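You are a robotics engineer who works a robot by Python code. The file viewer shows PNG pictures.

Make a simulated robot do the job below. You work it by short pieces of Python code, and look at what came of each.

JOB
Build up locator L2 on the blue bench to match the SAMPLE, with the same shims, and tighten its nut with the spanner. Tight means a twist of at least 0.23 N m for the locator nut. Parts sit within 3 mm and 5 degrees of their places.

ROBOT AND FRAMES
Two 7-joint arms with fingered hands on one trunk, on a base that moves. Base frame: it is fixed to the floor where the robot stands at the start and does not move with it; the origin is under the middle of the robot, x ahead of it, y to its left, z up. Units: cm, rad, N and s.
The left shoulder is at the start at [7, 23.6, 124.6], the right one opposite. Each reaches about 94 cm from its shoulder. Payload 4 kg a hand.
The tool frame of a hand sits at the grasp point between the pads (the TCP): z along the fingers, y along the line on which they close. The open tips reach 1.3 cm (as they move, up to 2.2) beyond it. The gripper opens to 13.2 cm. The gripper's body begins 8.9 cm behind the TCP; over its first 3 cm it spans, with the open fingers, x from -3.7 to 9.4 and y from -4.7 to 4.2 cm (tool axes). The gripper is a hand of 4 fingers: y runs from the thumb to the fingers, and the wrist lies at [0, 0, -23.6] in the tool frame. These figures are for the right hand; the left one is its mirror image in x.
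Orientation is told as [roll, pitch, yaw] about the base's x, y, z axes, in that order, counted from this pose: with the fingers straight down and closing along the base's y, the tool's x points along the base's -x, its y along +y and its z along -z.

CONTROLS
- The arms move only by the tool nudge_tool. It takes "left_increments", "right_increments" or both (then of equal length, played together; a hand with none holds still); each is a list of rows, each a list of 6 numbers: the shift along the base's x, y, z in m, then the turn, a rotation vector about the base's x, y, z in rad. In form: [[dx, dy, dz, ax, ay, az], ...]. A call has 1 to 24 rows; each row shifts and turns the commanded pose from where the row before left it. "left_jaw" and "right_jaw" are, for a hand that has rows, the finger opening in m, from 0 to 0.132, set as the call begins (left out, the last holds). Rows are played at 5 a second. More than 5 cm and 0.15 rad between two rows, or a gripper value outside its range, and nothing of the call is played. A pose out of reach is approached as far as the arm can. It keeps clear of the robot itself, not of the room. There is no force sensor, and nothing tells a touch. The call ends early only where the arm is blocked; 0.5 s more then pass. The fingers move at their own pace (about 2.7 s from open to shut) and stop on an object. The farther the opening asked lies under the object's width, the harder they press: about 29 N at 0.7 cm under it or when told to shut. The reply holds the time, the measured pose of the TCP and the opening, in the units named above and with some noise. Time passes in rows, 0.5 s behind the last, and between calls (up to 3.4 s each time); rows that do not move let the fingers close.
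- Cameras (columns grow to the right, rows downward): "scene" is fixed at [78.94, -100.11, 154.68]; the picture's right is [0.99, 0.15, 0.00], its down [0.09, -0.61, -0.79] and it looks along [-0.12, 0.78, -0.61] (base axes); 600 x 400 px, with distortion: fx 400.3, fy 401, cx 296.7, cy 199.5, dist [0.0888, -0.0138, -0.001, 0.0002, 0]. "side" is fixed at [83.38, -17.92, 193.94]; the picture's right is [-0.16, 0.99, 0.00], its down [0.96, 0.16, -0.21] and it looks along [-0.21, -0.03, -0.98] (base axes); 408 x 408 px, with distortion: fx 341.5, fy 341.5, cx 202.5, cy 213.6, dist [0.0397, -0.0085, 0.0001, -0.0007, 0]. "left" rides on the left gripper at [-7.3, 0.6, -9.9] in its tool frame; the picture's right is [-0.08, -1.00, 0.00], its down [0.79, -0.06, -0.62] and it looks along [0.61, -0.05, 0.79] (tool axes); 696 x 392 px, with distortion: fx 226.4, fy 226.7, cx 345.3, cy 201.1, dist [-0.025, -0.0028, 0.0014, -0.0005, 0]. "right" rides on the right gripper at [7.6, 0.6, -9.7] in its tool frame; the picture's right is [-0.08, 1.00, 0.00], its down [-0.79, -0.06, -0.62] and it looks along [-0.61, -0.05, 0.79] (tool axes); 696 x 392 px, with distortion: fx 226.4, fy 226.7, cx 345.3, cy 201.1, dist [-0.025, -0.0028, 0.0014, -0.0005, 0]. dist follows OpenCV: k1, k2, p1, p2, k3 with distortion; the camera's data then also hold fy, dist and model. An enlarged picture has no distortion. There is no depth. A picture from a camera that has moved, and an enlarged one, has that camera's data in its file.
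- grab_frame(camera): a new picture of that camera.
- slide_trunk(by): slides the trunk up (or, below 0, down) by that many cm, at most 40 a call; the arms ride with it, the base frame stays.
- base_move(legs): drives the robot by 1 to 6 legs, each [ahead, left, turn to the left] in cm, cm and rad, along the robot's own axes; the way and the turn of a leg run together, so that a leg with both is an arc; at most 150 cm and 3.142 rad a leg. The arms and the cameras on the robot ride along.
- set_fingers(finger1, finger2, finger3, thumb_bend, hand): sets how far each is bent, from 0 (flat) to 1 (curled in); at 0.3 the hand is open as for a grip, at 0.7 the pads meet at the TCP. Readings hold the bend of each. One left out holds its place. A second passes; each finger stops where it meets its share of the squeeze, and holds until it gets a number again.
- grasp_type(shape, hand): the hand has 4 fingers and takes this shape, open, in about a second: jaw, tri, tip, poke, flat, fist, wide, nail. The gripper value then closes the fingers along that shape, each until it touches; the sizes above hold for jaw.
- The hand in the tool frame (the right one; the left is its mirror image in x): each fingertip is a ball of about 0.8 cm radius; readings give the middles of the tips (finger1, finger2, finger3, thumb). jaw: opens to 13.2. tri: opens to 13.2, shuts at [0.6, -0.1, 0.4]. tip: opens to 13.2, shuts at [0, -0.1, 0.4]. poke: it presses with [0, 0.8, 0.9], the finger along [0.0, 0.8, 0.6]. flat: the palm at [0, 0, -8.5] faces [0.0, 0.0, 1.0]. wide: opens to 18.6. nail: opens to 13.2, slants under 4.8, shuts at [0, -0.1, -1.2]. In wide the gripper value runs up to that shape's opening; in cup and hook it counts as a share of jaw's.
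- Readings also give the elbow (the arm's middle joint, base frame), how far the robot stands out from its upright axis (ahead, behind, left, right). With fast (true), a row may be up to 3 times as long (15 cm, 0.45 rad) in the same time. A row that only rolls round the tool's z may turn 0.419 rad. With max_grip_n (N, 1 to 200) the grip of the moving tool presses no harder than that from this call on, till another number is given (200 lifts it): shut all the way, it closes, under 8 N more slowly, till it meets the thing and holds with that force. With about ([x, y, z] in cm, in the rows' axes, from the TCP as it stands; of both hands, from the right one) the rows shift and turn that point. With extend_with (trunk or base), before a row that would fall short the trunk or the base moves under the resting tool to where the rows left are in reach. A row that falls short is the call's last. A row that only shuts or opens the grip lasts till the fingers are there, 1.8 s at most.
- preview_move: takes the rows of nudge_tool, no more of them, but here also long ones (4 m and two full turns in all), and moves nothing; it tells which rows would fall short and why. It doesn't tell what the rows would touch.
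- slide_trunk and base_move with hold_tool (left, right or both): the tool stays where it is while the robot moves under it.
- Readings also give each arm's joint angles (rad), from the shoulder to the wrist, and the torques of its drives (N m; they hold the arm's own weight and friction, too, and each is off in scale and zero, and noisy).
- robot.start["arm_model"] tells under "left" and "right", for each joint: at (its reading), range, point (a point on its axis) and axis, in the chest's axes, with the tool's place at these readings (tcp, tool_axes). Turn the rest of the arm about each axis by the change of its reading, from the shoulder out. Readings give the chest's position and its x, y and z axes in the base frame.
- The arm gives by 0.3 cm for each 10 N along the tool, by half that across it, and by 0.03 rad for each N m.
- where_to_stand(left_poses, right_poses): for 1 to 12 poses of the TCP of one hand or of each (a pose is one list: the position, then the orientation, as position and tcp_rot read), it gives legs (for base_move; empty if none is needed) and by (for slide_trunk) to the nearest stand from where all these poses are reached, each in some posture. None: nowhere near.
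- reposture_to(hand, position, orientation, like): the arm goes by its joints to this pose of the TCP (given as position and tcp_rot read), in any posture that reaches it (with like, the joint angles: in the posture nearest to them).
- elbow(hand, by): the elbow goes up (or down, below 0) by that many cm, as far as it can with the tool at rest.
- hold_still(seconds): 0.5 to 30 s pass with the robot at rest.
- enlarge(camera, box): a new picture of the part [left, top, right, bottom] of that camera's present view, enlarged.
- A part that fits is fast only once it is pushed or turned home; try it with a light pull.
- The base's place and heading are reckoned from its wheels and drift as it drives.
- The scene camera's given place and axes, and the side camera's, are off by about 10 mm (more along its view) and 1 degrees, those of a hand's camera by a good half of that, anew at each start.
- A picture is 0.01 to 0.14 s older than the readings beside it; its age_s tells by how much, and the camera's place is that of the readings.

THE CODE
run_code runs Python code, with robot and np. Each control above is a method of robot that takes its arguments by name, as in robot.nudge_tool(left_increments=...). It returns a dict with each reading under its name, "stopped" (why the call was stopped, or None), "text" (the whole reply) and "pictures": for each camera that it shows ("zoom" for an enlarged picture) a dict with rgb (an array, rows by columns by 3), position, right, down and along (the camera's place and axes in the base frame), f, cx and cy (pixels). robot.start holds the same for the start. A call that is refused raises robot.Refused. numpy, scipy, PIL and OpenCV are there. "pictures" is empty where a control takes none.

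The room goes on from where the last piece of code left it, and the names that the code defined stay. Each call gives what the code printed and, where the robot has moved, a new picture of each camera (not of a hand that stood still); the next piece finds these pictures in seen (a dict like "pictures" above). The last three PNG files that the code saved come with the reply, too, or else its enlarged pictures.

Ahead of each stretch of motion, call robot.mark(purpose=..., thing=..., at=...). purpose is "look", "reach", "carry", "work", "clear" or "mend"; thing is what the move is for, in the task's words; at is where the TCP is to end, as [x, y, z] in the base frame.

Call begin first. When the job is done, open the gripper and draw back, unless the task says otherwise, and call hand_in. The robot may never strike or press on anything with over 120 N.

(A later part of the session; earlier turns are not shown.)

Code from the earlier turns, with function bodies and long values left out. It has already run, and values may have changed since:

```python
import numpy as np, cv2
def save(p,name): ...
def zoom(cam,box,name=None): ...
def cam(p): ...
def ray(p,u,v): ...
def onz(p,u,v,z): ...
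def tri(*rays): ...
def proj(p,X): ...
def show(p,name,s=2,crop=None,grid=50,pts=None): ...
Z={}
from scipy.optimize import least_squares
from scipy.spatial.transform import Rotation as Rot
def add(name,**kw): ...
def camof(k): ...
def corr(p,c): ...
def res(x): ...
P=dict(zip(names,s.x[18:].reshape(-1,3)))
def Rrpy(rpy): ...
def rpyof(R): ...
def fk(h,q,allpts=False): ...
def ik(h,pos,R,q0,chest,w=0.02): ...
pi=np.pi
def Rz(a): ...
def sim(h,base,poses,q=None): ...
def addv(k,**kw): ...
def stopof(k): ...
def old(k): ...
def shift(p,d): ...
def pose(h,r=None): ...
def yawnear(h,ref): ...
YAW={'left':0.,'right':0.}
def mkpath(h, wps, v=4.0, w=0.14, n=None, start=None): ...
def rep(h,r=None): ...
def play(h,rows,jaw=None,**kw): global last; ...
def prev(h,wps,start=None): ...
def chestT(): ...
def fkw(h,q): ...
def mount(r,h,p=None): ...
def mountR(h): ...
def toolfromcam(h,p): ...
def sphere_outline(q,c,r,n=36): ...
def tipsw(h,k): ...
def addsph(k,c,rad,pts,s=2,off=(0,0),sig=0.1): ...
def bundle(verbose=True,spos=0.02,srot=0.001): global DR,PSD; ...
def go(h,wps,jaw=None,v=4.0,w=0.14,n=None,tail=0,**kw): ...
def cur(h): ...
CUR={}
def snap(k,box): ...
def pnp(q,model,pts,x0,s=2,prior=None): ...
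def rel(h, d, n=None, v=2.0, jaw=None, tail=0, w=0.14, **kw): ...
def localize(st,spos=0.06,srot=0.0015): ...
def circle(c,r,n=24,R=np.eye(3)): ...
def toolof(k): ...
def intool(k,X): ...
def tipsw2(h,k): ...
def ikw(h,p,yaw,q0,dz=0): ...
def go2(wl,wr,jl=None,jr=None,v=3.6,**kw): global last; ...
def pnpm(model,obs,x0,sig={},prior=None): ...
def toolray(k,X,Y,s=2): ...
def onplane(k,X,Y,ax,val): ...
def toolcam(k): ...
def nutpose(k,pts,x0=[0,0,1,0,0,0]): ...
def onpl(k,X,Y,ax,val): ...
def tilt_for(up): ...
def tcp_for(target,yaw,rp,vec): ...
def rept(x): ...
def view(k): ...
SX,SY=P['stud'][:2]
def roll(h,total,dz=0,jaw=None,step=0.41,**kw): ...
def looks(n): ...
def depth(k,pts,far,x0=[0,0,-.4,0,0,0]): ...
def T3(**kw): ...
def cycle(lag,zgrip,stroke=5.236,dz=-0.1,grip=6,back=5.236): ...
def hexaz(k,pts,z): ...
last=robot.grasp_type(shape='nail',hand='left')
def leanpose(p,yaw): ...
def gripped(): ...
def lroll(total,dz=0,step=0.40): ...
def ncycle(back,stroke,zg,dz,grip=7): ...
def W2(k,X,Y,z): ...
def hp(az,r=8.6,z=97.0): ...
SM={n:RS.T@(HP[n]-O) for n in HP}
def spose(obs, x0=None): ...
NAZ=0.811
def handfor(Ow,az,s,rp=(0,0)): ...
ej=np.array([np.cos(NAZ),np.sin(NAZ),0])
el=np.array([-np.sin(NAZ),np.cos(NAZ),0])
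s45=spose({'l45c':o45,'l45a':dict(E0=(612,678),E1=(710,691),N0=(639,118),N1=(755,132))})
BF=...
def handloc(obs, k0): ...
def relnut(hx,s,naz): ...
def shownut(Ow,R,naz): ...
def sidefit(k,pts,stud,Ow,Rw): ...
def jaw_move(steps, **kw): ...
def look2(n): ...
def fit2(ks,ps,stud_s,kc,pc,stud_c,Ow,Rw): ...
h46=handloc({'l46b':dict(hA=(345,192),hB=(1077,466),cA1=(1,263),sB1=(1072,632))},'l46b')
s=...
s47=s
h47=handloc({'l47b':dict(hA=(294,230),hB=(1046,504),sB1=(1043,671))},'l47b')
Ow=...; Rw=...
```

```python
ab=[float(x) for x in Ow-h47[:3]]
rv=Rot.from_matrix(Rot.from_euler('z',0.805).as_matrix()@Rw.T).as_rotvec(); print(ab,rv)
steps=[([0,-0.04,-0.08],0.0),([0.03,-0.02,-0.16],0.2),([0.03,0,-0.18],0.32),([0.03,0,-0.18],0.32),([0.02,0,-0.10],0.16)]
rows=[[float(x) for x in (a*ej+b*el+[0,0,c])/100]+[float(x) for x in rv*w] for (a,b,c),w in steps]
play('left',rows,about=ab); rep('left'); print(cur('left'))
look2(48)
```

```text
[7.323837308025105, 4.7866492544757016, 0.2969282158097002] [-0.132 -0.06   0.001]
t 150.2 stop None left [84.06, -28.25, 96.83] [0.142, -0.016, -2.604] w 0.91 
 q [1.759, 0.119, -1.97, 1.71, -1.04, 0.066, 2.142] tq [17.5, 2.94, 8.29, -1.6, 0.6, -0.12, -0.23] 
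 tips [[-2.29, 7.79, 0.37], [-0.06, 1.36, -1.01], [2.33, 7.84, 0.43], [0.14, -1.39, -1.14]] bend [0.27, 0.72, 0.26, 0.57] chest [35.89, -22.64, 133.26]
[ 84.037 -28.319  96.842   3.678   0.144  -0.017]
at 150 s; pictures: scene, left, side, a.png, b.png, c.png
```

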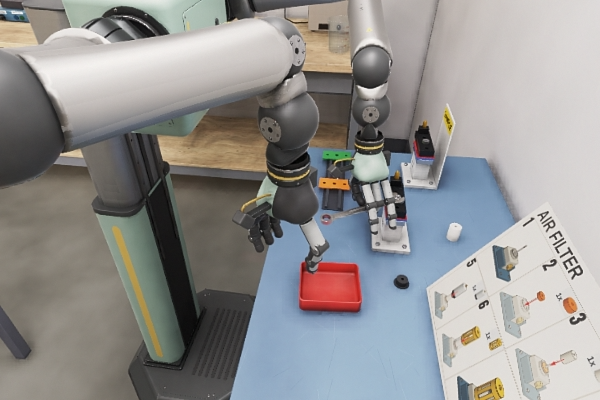

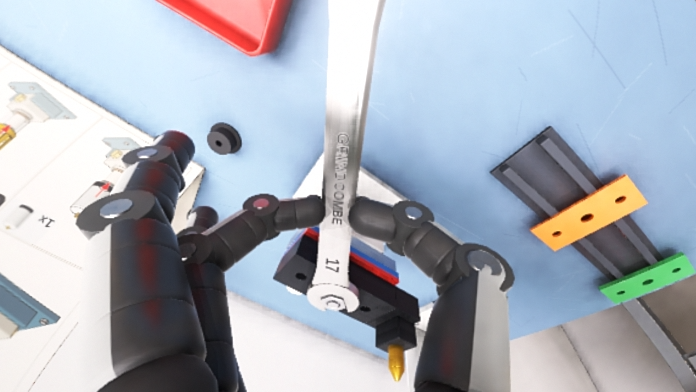

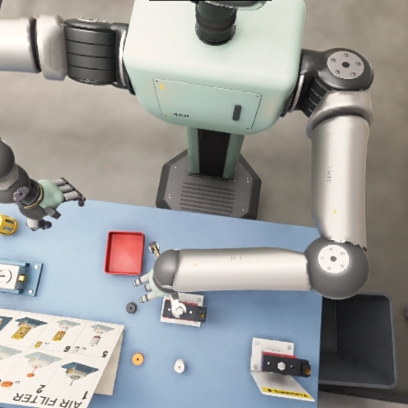

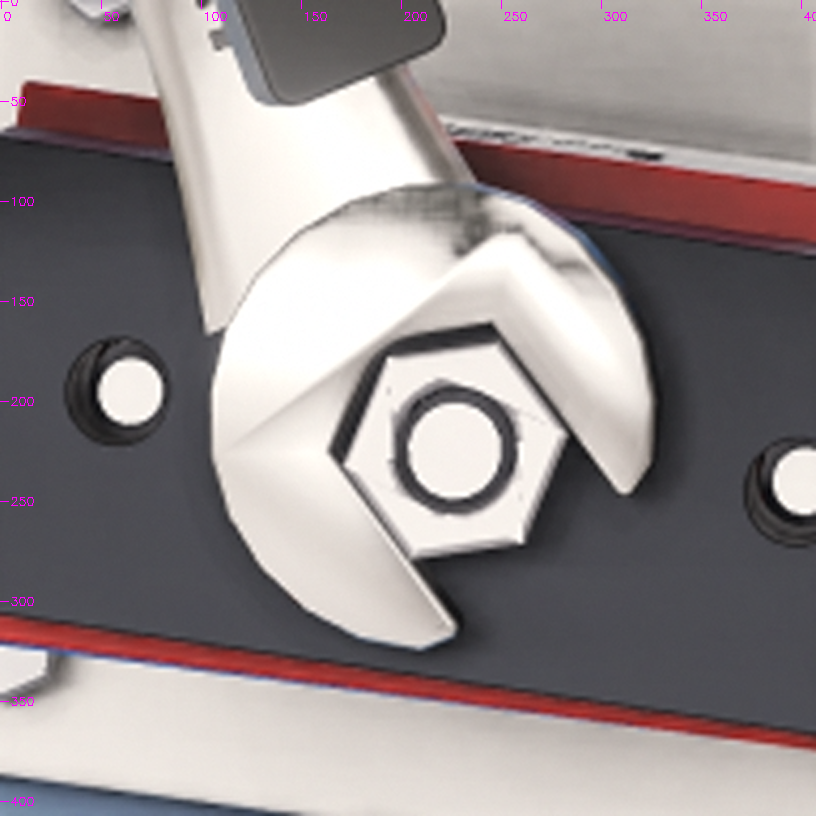

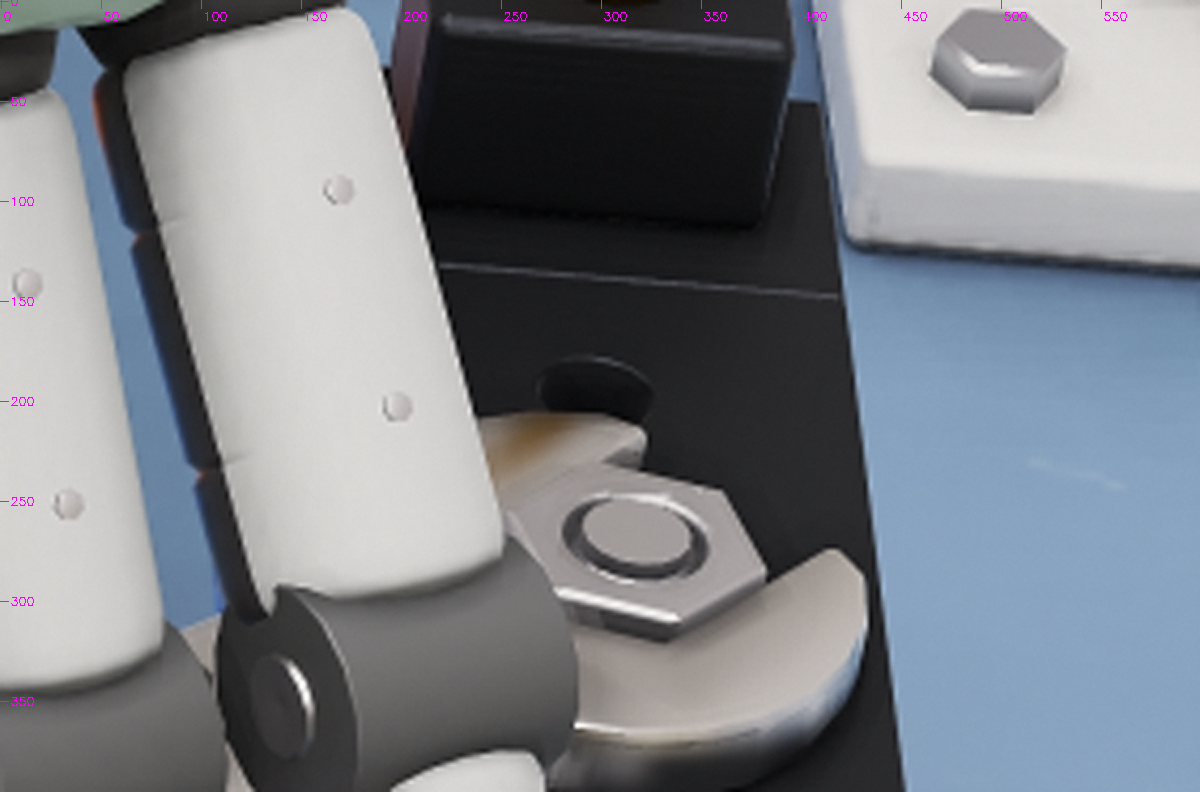

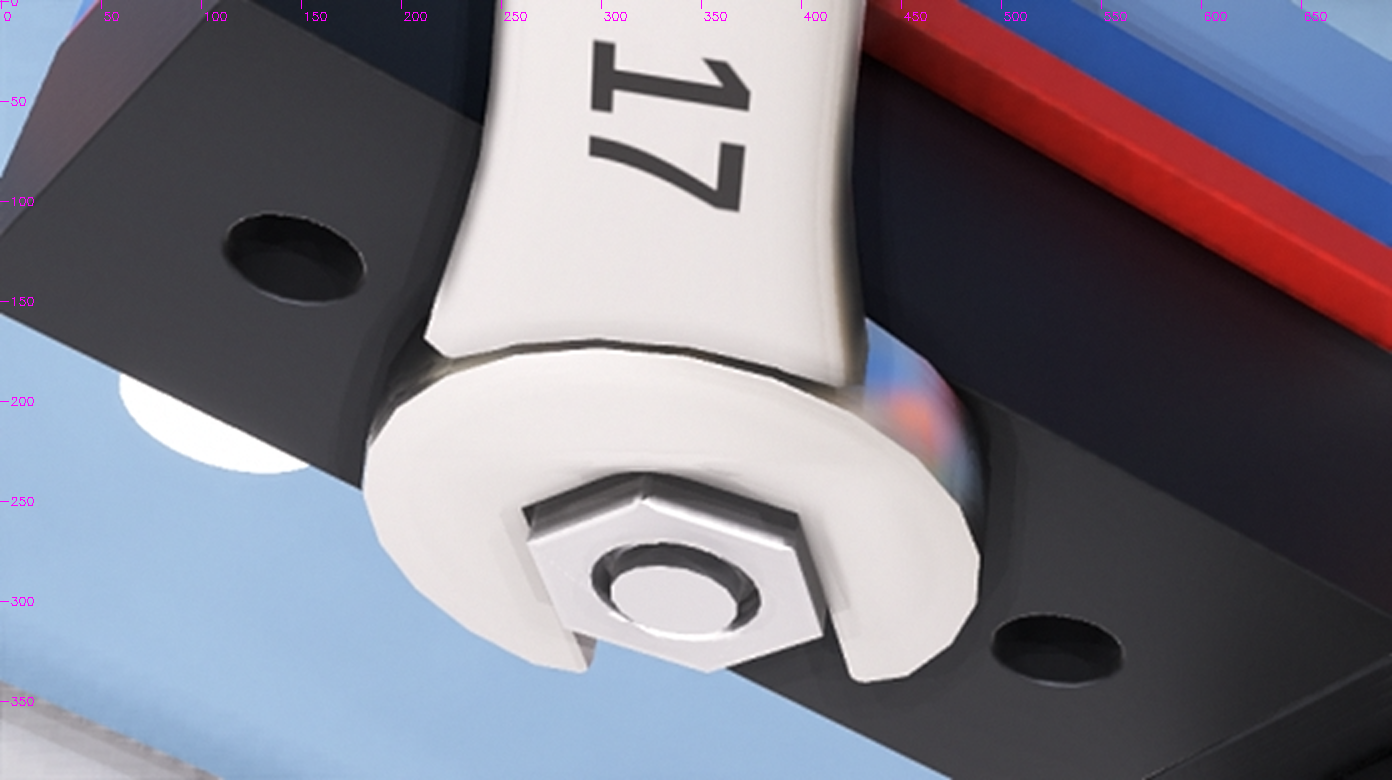

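```python
s48=spose({'l48b':{'tipL':(588,668),'inL':(521,507),'thr':(642,471),'inR':(798,514),'tipR':(852,677)},'l48a':dict(E0=(612,678),E1=(710,691))})
BF['stud']=np.array([SX,SY,97.82])
h48=handloc({'l48b':dict(hA=(294,258),hB=(1058,650),stud=(674,600))},'l48b'); Ow,Rw=relnut(h48,s48,NAZ)
Ow,Rw=fit2('si48',dict(inL=(329,452),inR=(494,322),tipL=(457,632),tipR=(624,494),thr=(392,340)),(454,451),'sc48',dict(tipL=(832,548),inL=(669,643),tipR=(646,436)),(636,535),Ow,Rw)
show(Z['l48a'],'a.png',2)
# readings at rest, as a zero for the torques
def rest(n=1):
    return np.array(last['left_joint torques'])
print(last['text'][:1500])
```

```text
spose [-8.777 -0.394  0.342  0.133 -0.061  3.409] sd [0.075 0.007 0.039 0.006 0.005 0.001] maxres 6.2305706253789594 up [0.023 0.144 0.989]
 hand [ 84.029 -28.252  96.823   0.144  -0.016   3.678] d [-0.007  0.067 -0.019  0.     0.     0.001] maxres 1.7240191453687714
 rpy [-0.002 -0.007  0.81 ] O [-0.056 -0.051 -0.809] L low [ 0.393 -0.937 -0.804] R low [ 0.396  0.833 -0.807]
 res [ 0.5 -0.1 -1.1  0.6  1.3 -1.3  0.2  1.7 -1.7  2.1 -0.3  0.2 -2.4  0.5  0.1 -1.1]
 rpy [-0.002 -0.007  0.821] O [-0.15   0.008 -0.757] L low [ 0.31  -0.872 -0.752] R low [ 0.291  0.898 -0.755]
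time_s: 150.2
left_position: [84.06, -28.25, 96.83]
left_tcp_rot: [0.142, -0.016, -2.604]
left_grip_width: 0.91
left_shape: nail
left_bend: [0.27, 0.72, 0.26, 0.57]
left_fingertips: [[-2.29, 7.79, 0.37], [-0.06, 1.36, -1.01], [2.33, 7.84, 0.43], [0.14, -1.39, -1.14]]
left_joint angles: [1.759, 0.119, -1.97, 1.71, -1.04, 0.066, 2.142]
left_joint torques: [17.5, 2.94, 8.29, -1.6, 0.6, -0.12, -0.23]
left_elbow: [77.22, 1.91, 138.43]
right_position: [71.02, -56.03, 108.95]
right_tcp_rot: [0.008, -0.009, 1.005]
right_grip_width: 7.35
right_shape: jaw
right_bend: [0.48, 0.48, 0.48, 0.48]
right_fingertips: [[2.22, 4.46, 0.53], [-0.04, 4.49, 0.5], [-2.3, 4.53, 0.54], [0.02, -4.66, 0.31]]
right_joint angles: [2.409, 1.241, -2.236, 2.414, -1.473, 0.271, 0.087]
right_joint torques: [11.02, -10.63, 8.76, -3.35, -0.04, 0.15, 0.04]
right_elbow: [52.62, -78.45, 142.09]
left joints allow a turn about the tool's z of: [5.411, -1.047]
trunk travel left (down, up): [-81.4, 12.6]
robot x, y, heading: [35.45, -22.48, -0.014]
stands out: [55.8, 28.8, 31.1, 63.4]
chest position: [35.89, -22.64, 133.26]
chest axes: [[1.0, -0.0085, -0.0032], [0.0085, 1.0, 0.0016], [0.0032, -0.0017, 1.0]]
at 150 s; pictures: a.png
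```

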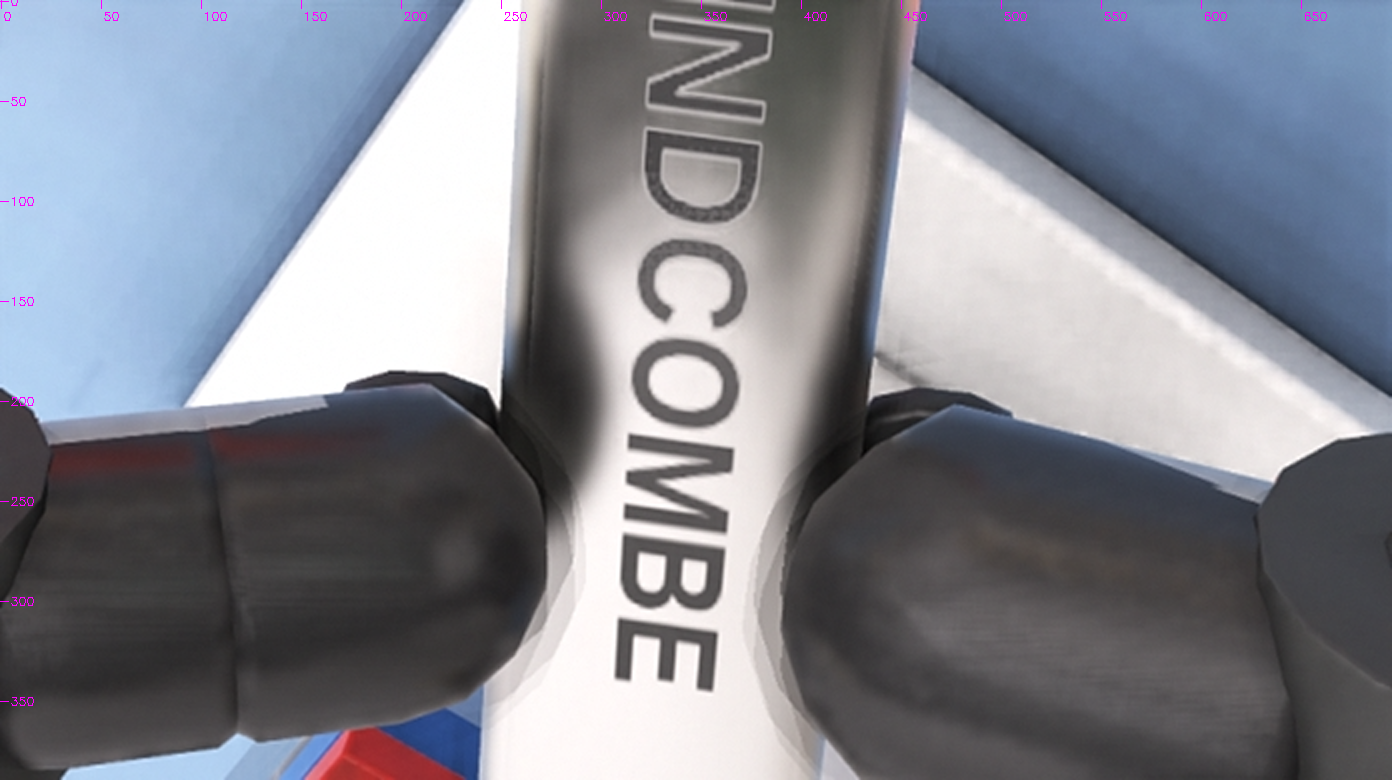

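```python
AB0=np.array([SX,SY,97.0])-h48[:3]; Y0=YAW['left']; print(AB0,Y0)
def tmatch(a,b,box):
    A=cv2.cvtColor(a['rgb'],cv2.COLOR_RGB2GRAY).astype(np.float32); B=cv2.cvtColor(b['rgb'],cv2.COLOR_RGB2GRAY).astype(np.float32)
    x0,y0,x1,y1=box; r=cv2.matchTemplate(B,A[y0:y1,x0:x1],cv2.TM_CCOEFF_NORMED); _,m,_,(x,y)=cv2.minMaxLoc(r)
    def sub(v): return 0.5*(v[0]-v[2])/(v[0]-2*v[1]+v[2]) if len(v)==3 else 0
    return np.round([x+sub(r[y,max(x-1,0):x+2])-x0,y+sub(r[max(y-1,0):y+2,x])-y0,m],2)
def pinch(n):
    a=Z['l48a']; b=Z['l%da'%n]; a2=Z['l48b']; b2=Z['l%db'%n]
    print(' shank',tmatch(a,b,(303,215,372,350)),'finger',tmatch(a,b,(60,175,200,385)),'thumb',tmatch(a,b,(470,185,660,385)),'17',tmatch(a2,b2,(280,12,390,115)))
def pull(da,rows=2,**kw):
    ab=Rot.from_euler('z',YAW['left']-Y0).as_matrix()@AB0
    play('left',[[0,0,0,0,0,-da/rows]]*rows,about=[float(x) for x in ab],**kw); YAW['left']-=da
    c=cur('left'); d=c[:2]-[SX,SY]
    print('t',last['time_s'],last['stopped'],'cmd',round(YAW['left'],3),c,'r',np.round(np.linalg.norm(d),3),'az-cmd',np.round((np.arctan2(d[1],d[0])-YAW['left']+pi)%(2*pi)-pi,4),'tq',last['left_joint torques'],'tips',last['left_fingertips'][1],last['left_fingertips'][3])
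robot.mark(purpose='work',thing='locator nut, with the spanner',at=[float(SX+8.85*np.cos(3.2)),float(SY+8.85*np.sin(3.2)),96.85])
d=CUR['l48b'][:2]-[SX,SY]; print(np.linalg.norm(d),(np.arctan2(d[1],d[0])-YAW['left']+pi)%(2*pi)-pi)
pull(0.11,3)
look2(49); pinch(49)
```

```text
[7.322 4.943 0.177] 3.6799003355060664
8.865821181185455 0.062151894924967976
t 151.2 None cmd 3.57 [ 83.447 -27.431  96.831   3.57    0.145  -0.014] r 8.915 az-cmd 0.0523 tq [18.06, 2.71, 8.01, -1.81, 0.1, -0.26, -0.09] tips [-0.06, 1.36, -1.01] [0.14, -1.39, -1.14]
 shank [-0.65 -0.14  0.99] finger [-0.43 -0.13  0.96] thumb [-0.17 -0.02  0.99] 17 [-2.74  1.88  0.99]
at 151 s; pictures: scene, left, side, a.png, b.png, c.png
```

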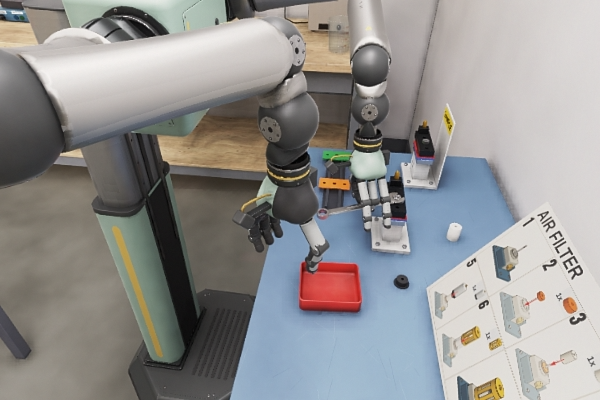

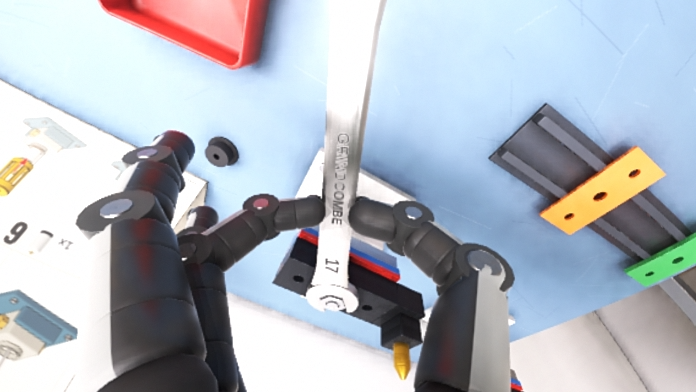

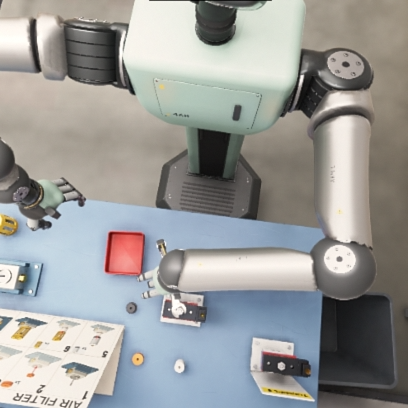

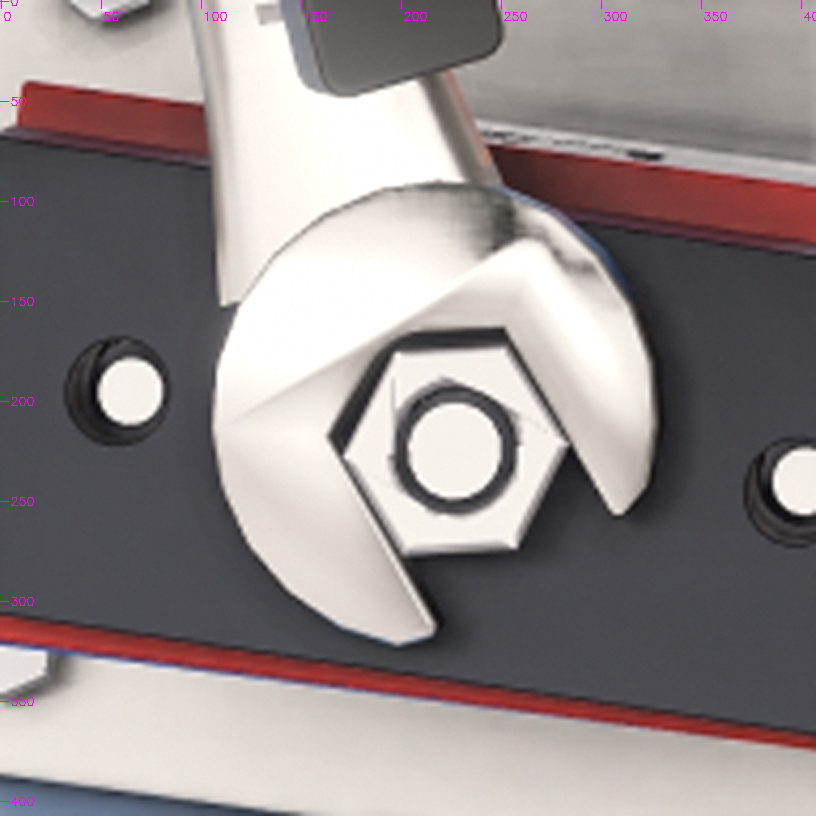

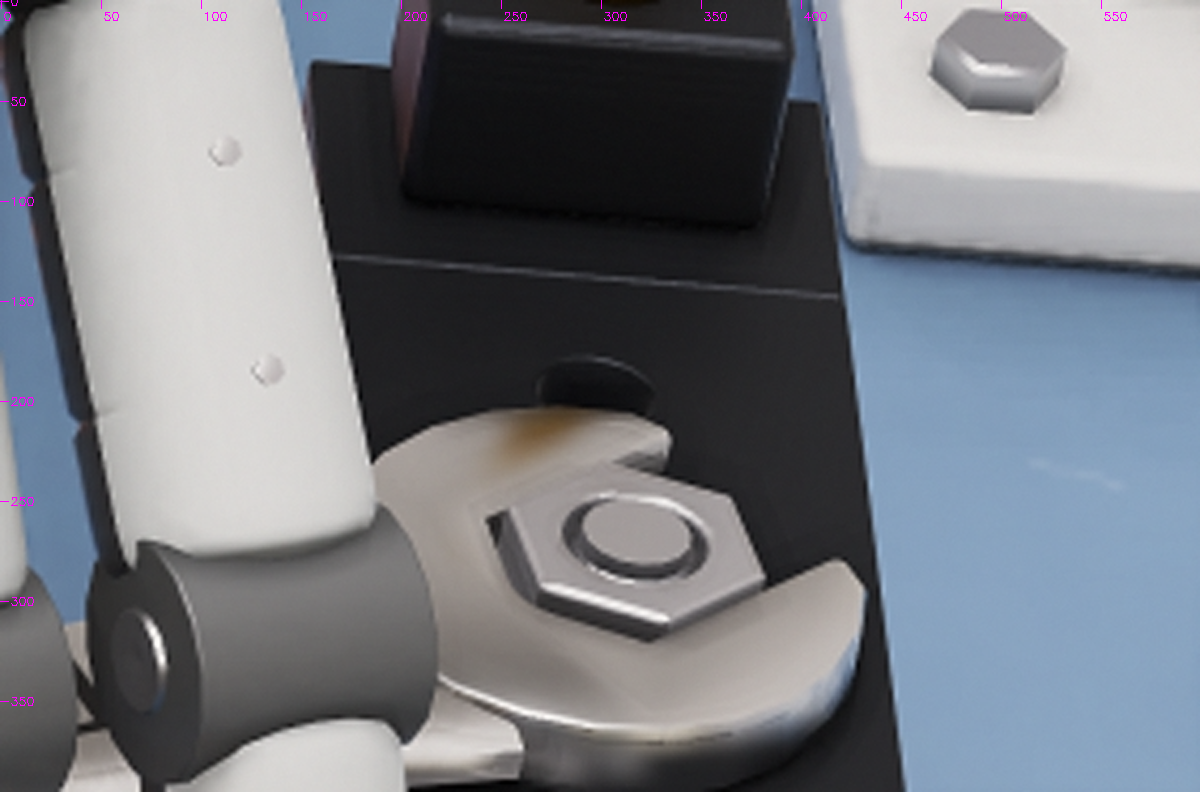

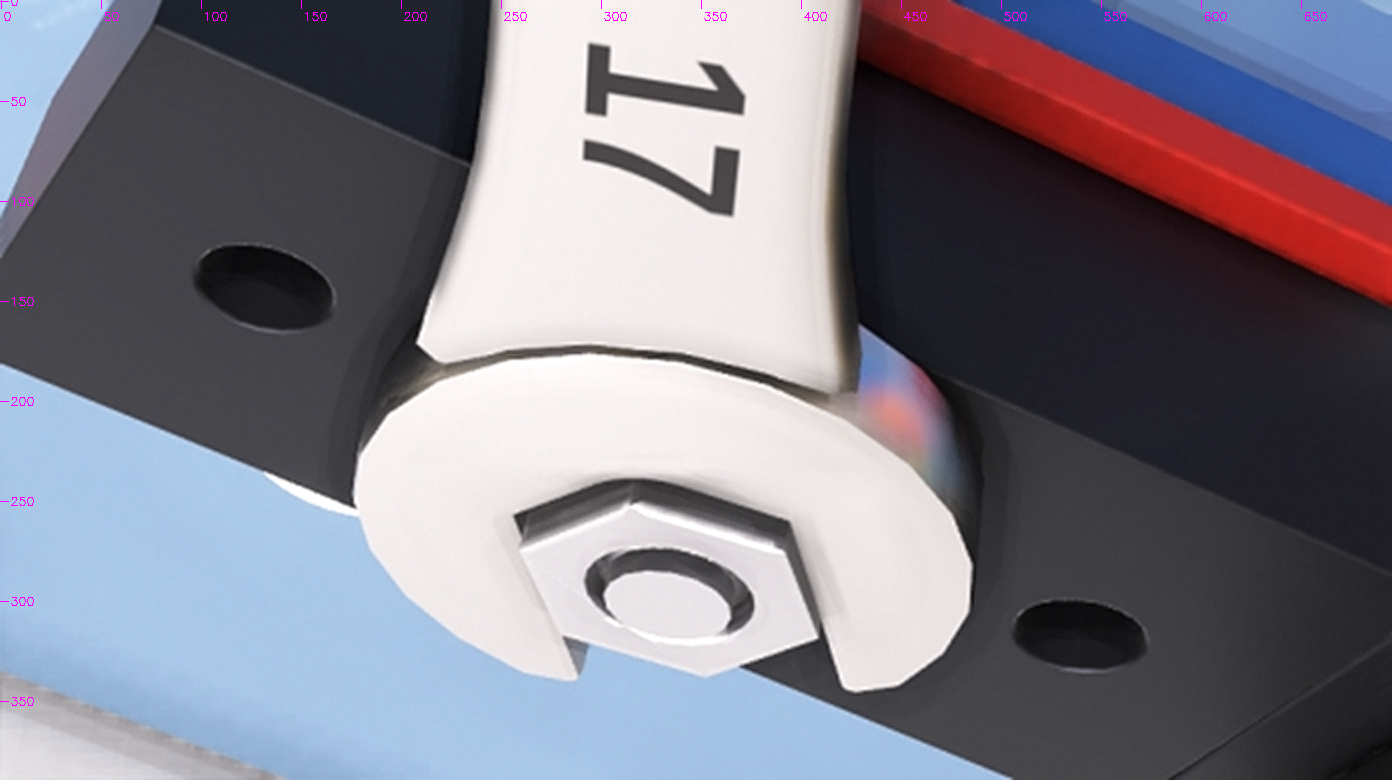

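```python
def defl(n):
    snap('l%da'%n,[275,160,405,233]); return tmatch(Z['l48a'],Z['l%da'%n],(303,215,372,350))
N=50; HIST=[]
while YAW['left']>2.95:
    pull(0.10,2); d=defl(N); HIST.append((YAW['left'],d,last['left_joint torques'],last['left_joint angles'])); print('   defl',d)
    if last['stopped'] or abs(d[0])>2.0 or abs(d[1])>5 or d[2]<0.8: break
look2(N); pinch(N)
```

```text
t 152.0 None cmd 3.47 [ 83.143 -26.652  96.891   3.468   0.143  -0.012] r 8.863 az-cmd 0.0583 tq [17.93, 2.71, 7.3, -1.73, 0.28, 0.12, -0.12] tips [-0.06, 1.36, -1.01] [0.14, -1.39, -1.14]
   defl [-0.27 -0.03  0.99]
t 152.8 None cmd 3.37 [ 82.828 -25.924  96.92    3.369   0.141  -0.012] r 8.915 az-cmd 0.0693 tq [17.94, 2.16, 8.11, -2.0, 0.4, -0.26, -0.17] tips [-0.06, 1.36, -1.01] [0.14, -1.39, -1.14]
   defl [ 0.58 -0.1   0.99]
t 153.6 None cmd 3.27 [ 82.627 -25.036  96.966   3.268   0.146  -0.018] r 8.894 az-cmd 0.0671 tq [17.89, 2.55, 7.53, -1.81, 0.41, -0.17, -0.13] tips [-0.06, 1.36, -1.01] [0.14, -1.39, -1.14]
   defl [ 0.27 -0.16  0.99]
t 154.3 None cmd 3.17 [ 82.449 -23.985  96.793   3.168   0.144  -0.016] r 8.928 az-cmd 0.0474 tq [18.05, 1.65, 7.2, -1.1, 0.17, 0.28, -0.1] tips [-0.06, 1.36, -1.01] [0.14, -1.39, -1.14]
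   defl [-0.49  0.07  0.99]
t 155.2 None cmd 3.07 [ 82.474 -23.171  96.806   3.069   0.142  -0.015] r 8.879 az-cmd 0.056 tq [19.02, 3.04, 7.39, -1.99, 0.48, -0.46, -0.2] tips [-0.06, 1.36, -1.01] [0.14, -1.39, -1.14]
   defl [ 0.22 -0.19  0.99]
t 155.8 None cmd 2.97 [ 82.586 -22.249  96.772   2.97    0.14   -0.013] r 8.829 az-cmd 0.0513 tq [18.25, 2.64, 6.88, -1.47, 0.45, -0.16, -0.18] tips [-0.06, 1.36, -1.01] [0.14, -1.39, -1.14]
   defl [ 0.46 -0.23  0.98]
t 156.7 None cmd 2.87 [ 82.67  -21.487  96.867   2.868   0.147  -0.013] r 8.871 az-cmd 0.0648 tq [18.47, 2.05, 7.37, -2.05, 0.24, 0.11, -0.13] tips [-0.06, 1.36, -1.01] [0.14, -1.39, -1.14]
   defl [-0.17 -0.2   0.99]
 shank [-0.17 -0.2   0.99] finger [ 1.31 -0.85  0.92] thumb [-0.18  0.34  0.94] 17 [-0.7   2.7   0.99]
at 157 s; pictures: scene, left, side, a.png, b.png, c.png
```

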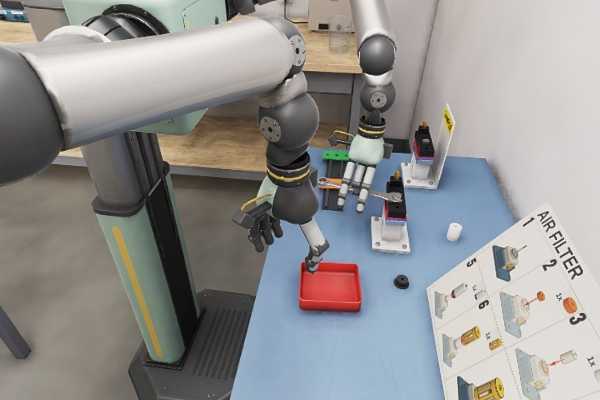

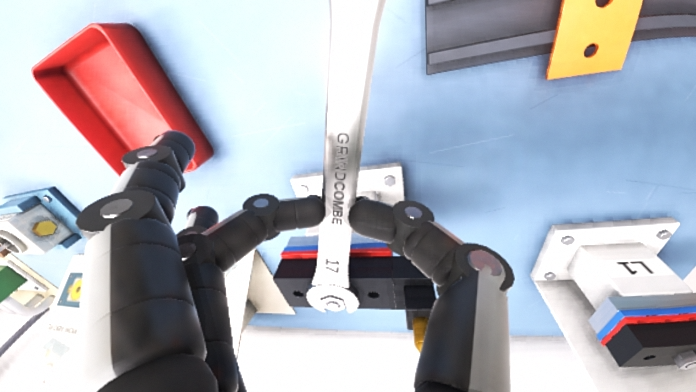

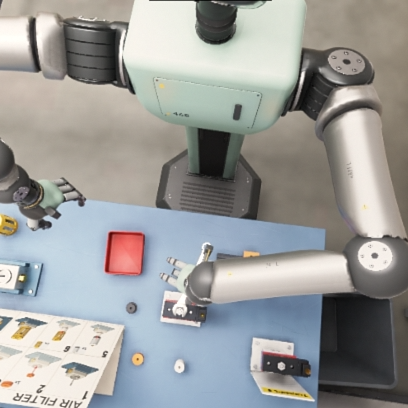

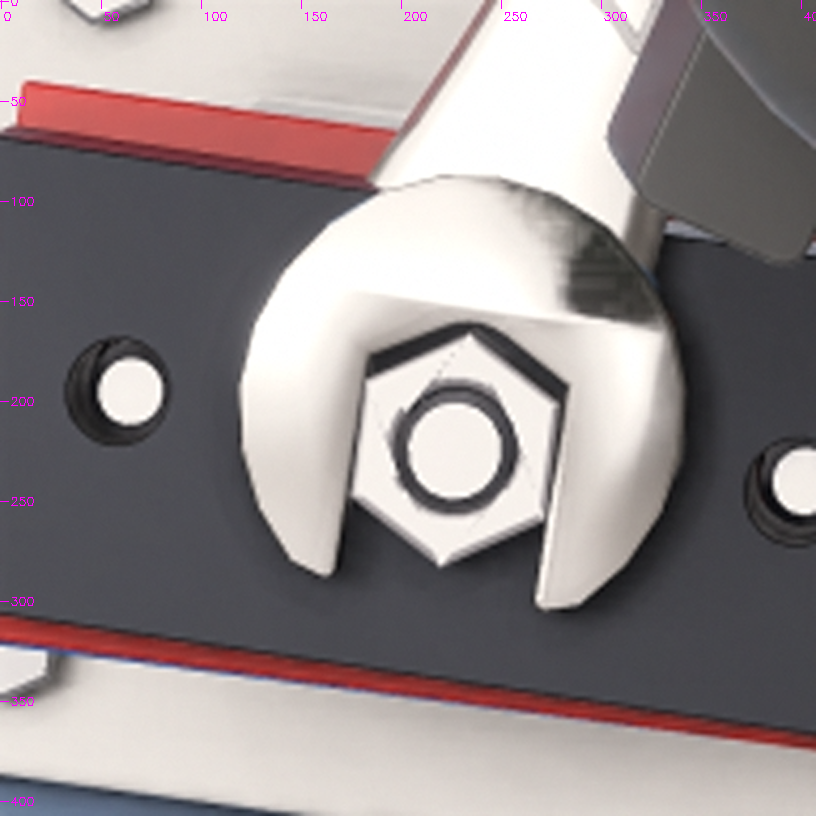

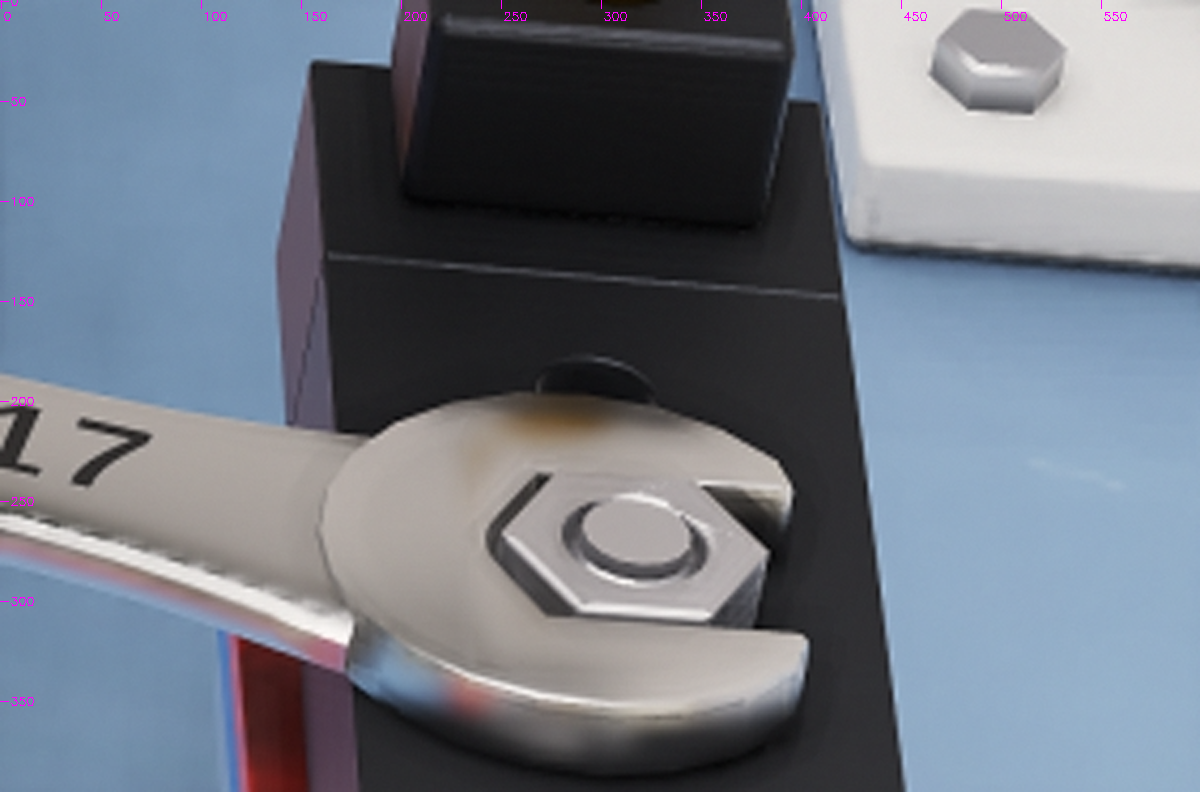

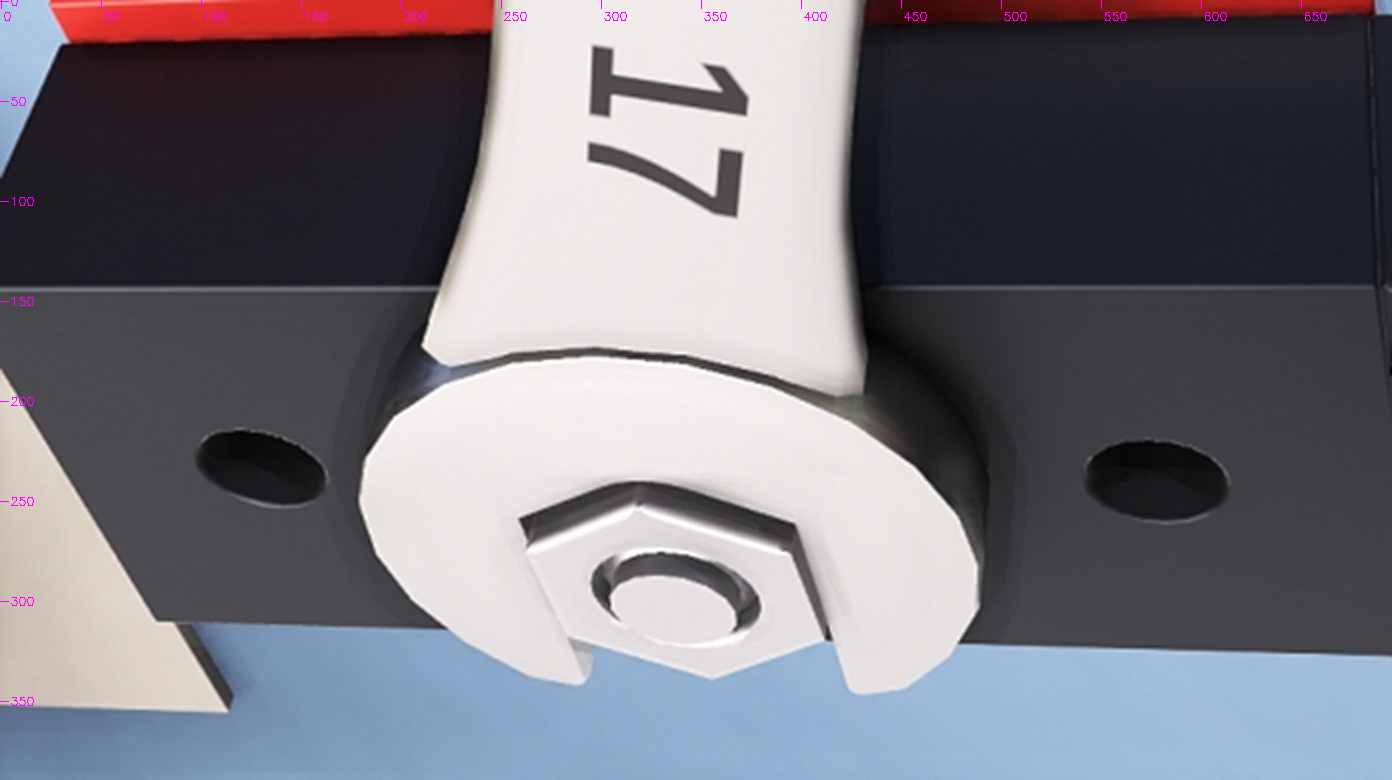

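```python
N=51
robot.mark(purpose='work',thing='locator nut, with the spanner',at=[float(SX+8.85*np.cos(2.3)),float(SY+8.85*np.sin(2.3)),96.85])
while YAW['left']>2.31:
    pull(0.10,2); d=defl(N); HIST.append((YAW['left'],d,last['left_joint torques'],last['left_joint angles'])); print('   defl',d)
    if last['stopped'] or abs(d[0])>2.0 or abs(d[1])>5 or d[2]<0.8: break
look2(N); pinch(N)
```

```text
t 157.5 None cmd 2.77 [ 82.937 -20.574  96.792   2.769   0.142  -0.014] r 8.848 az-cmd 0.0574 tq [18.48, 2.02, 7.19, -2.84, 0.39, -0.43, -0.16] tips [-0.06, 1.36, -1.01] [0.14, -1.39, -1.14]
   defl [-0.16 -0.39  0.98]
t 158.3 None cmd 2.67 [ 83.248 -19.801  96.755   2.671   0.146  -0.019] r 8.831 az-cmd 0.0631 tq [17.72, 1.43, 7.01, -1.96, 0.16, 0.33, -0.13] tips [-0.06, 1.36, -1.01] [0.14, -1.39, -1.14]
   defl [ 0.24 -0.28  0.98]
t 159.0 None cmd 2.57 [ 83.54  -19.015  96.89    2.574   0.144  -0.017] r 8.914 az-cmd 0.069 tq [18.06, 2.3, 6.9, -2.29, 0.2, 0.1, -0.23] tips [-0.06, 1.36, -1.01] [0.14, -1.39, -1.14]
   defl [ 0.32 -0.31  0.98]
t 159.7 None cmd 2.47 [ 84.023 -18.24   96.871   2.471   0.143  -0.019] r 8.911 az-cmd 0.0665 tq [17.69, 1.79, 7.07, -2.83, 0.33, 0.17, -0.22] tips [-0.06, 1.36, -1.01] [0.14, -1.39, -1.14]
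   defl [ 0.47 -0.31  0.98]
t 160.6 None cmd 2.37 [ 84.669 -17.609  96.981   2.374   0.144  -0.019] r 8.784 az-cmd 0.0655 tq [18.63, 1.59, 7.0, -2.67, 0.45, -0.17, -0.19] tips [-0.06, 1.36, -1.01] [0.14, -1.39, -1.14]
   defl [ 0.84 -0.43  0.97]
t 161.4 None cmd 2.27 [ 85.289 -16.9    96.852   2.268   0.144  -0.02 ] r 8.823 az-cmd 0.0585 tq [18.94, 2.93, 6.49, -1.99, 0.09, 0.03, 0.0] tips [-0.06, 1.36, -1.01] [0.14, -1.39, -1.14]
   defl [ 0.13 -0.32  0.98]
 shank [ 0.13 -0.32  0.98] finger [ 0.57 -1.18  0.87] thumb [-0.09 -0.15  0.9 ] 17 [-0.1   1.08  0.99]
at 161 s; pictures: scene, left, side, a.png, b.png, c.png
```

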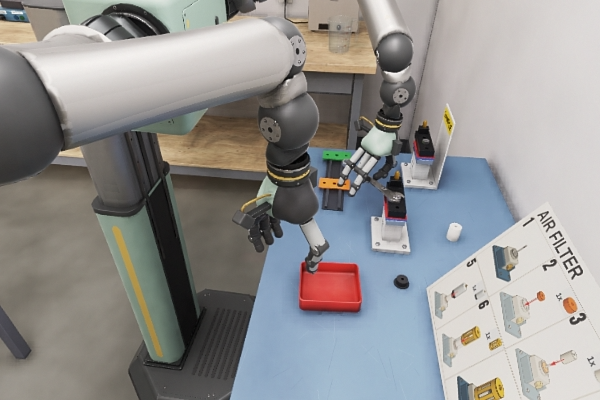

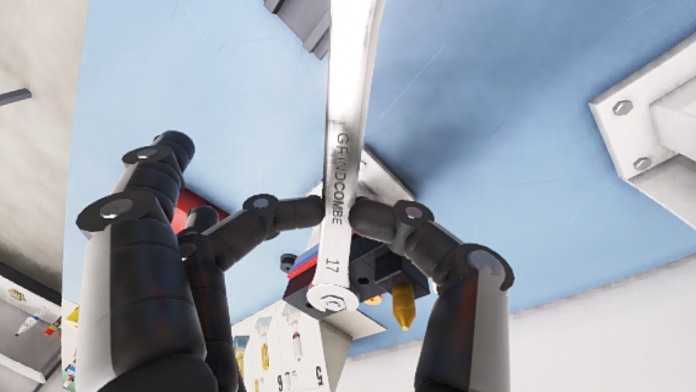

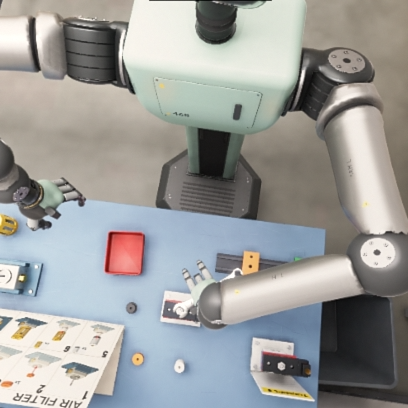

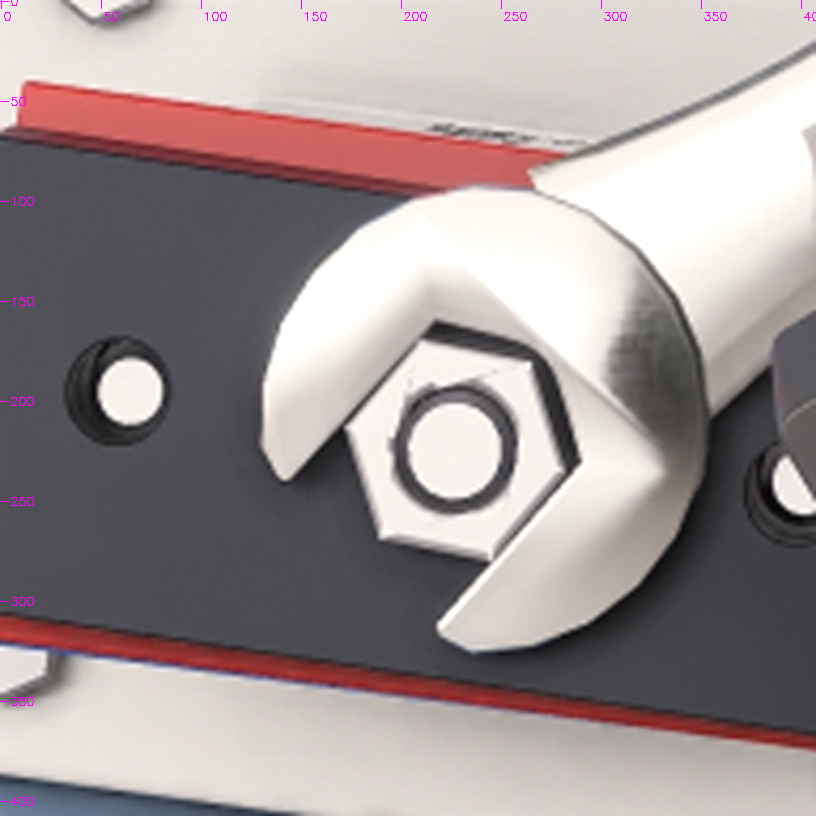

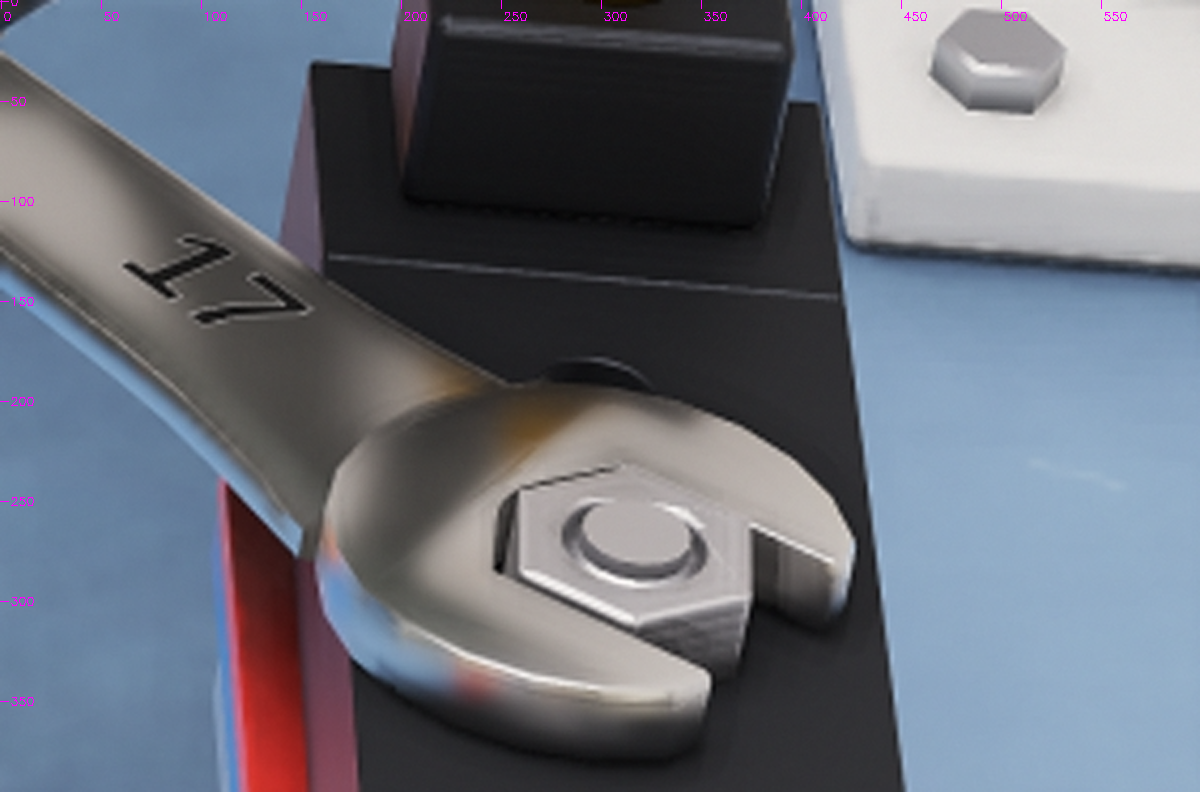

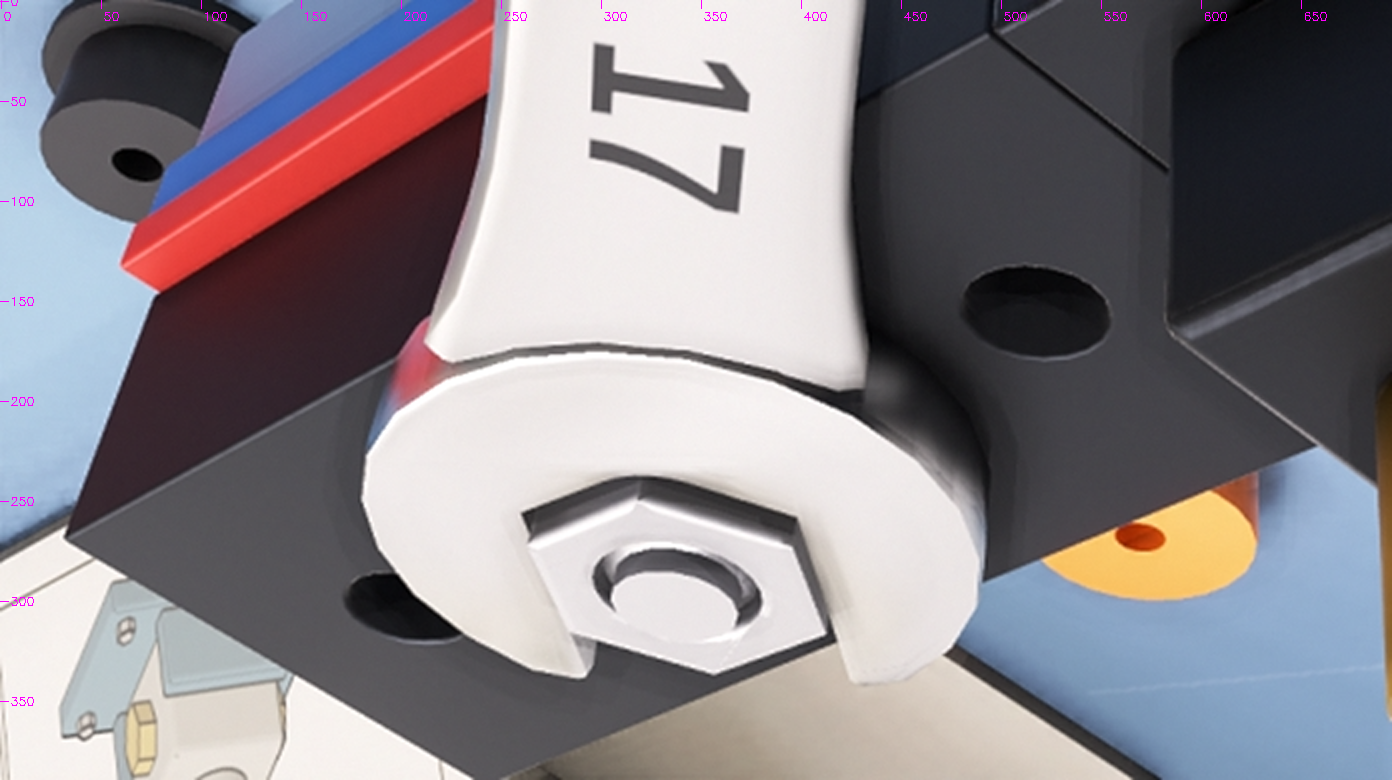

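```python
Z['sc52a']=zoom('scene',[388,191,406,203]); Z['sc52b']=zoom('scene',[416,131,431,141])
snap('r52a',[348,300,376,316])
show(Z['sc52a'],'a.png',2); show(Z['sc52b'],'b.png',2); show(Z['r52a'],'c.png',2)
print((proj(view('sc52b'),P['Snut'])+.5)*2-.5,Z['sc52a']['f'],Z['sc52b']['f'])
```

```text
[[678.431 530.358]] 6394.1 6394.1
at 161 s; pictures: a.png, b.png, c.png
```

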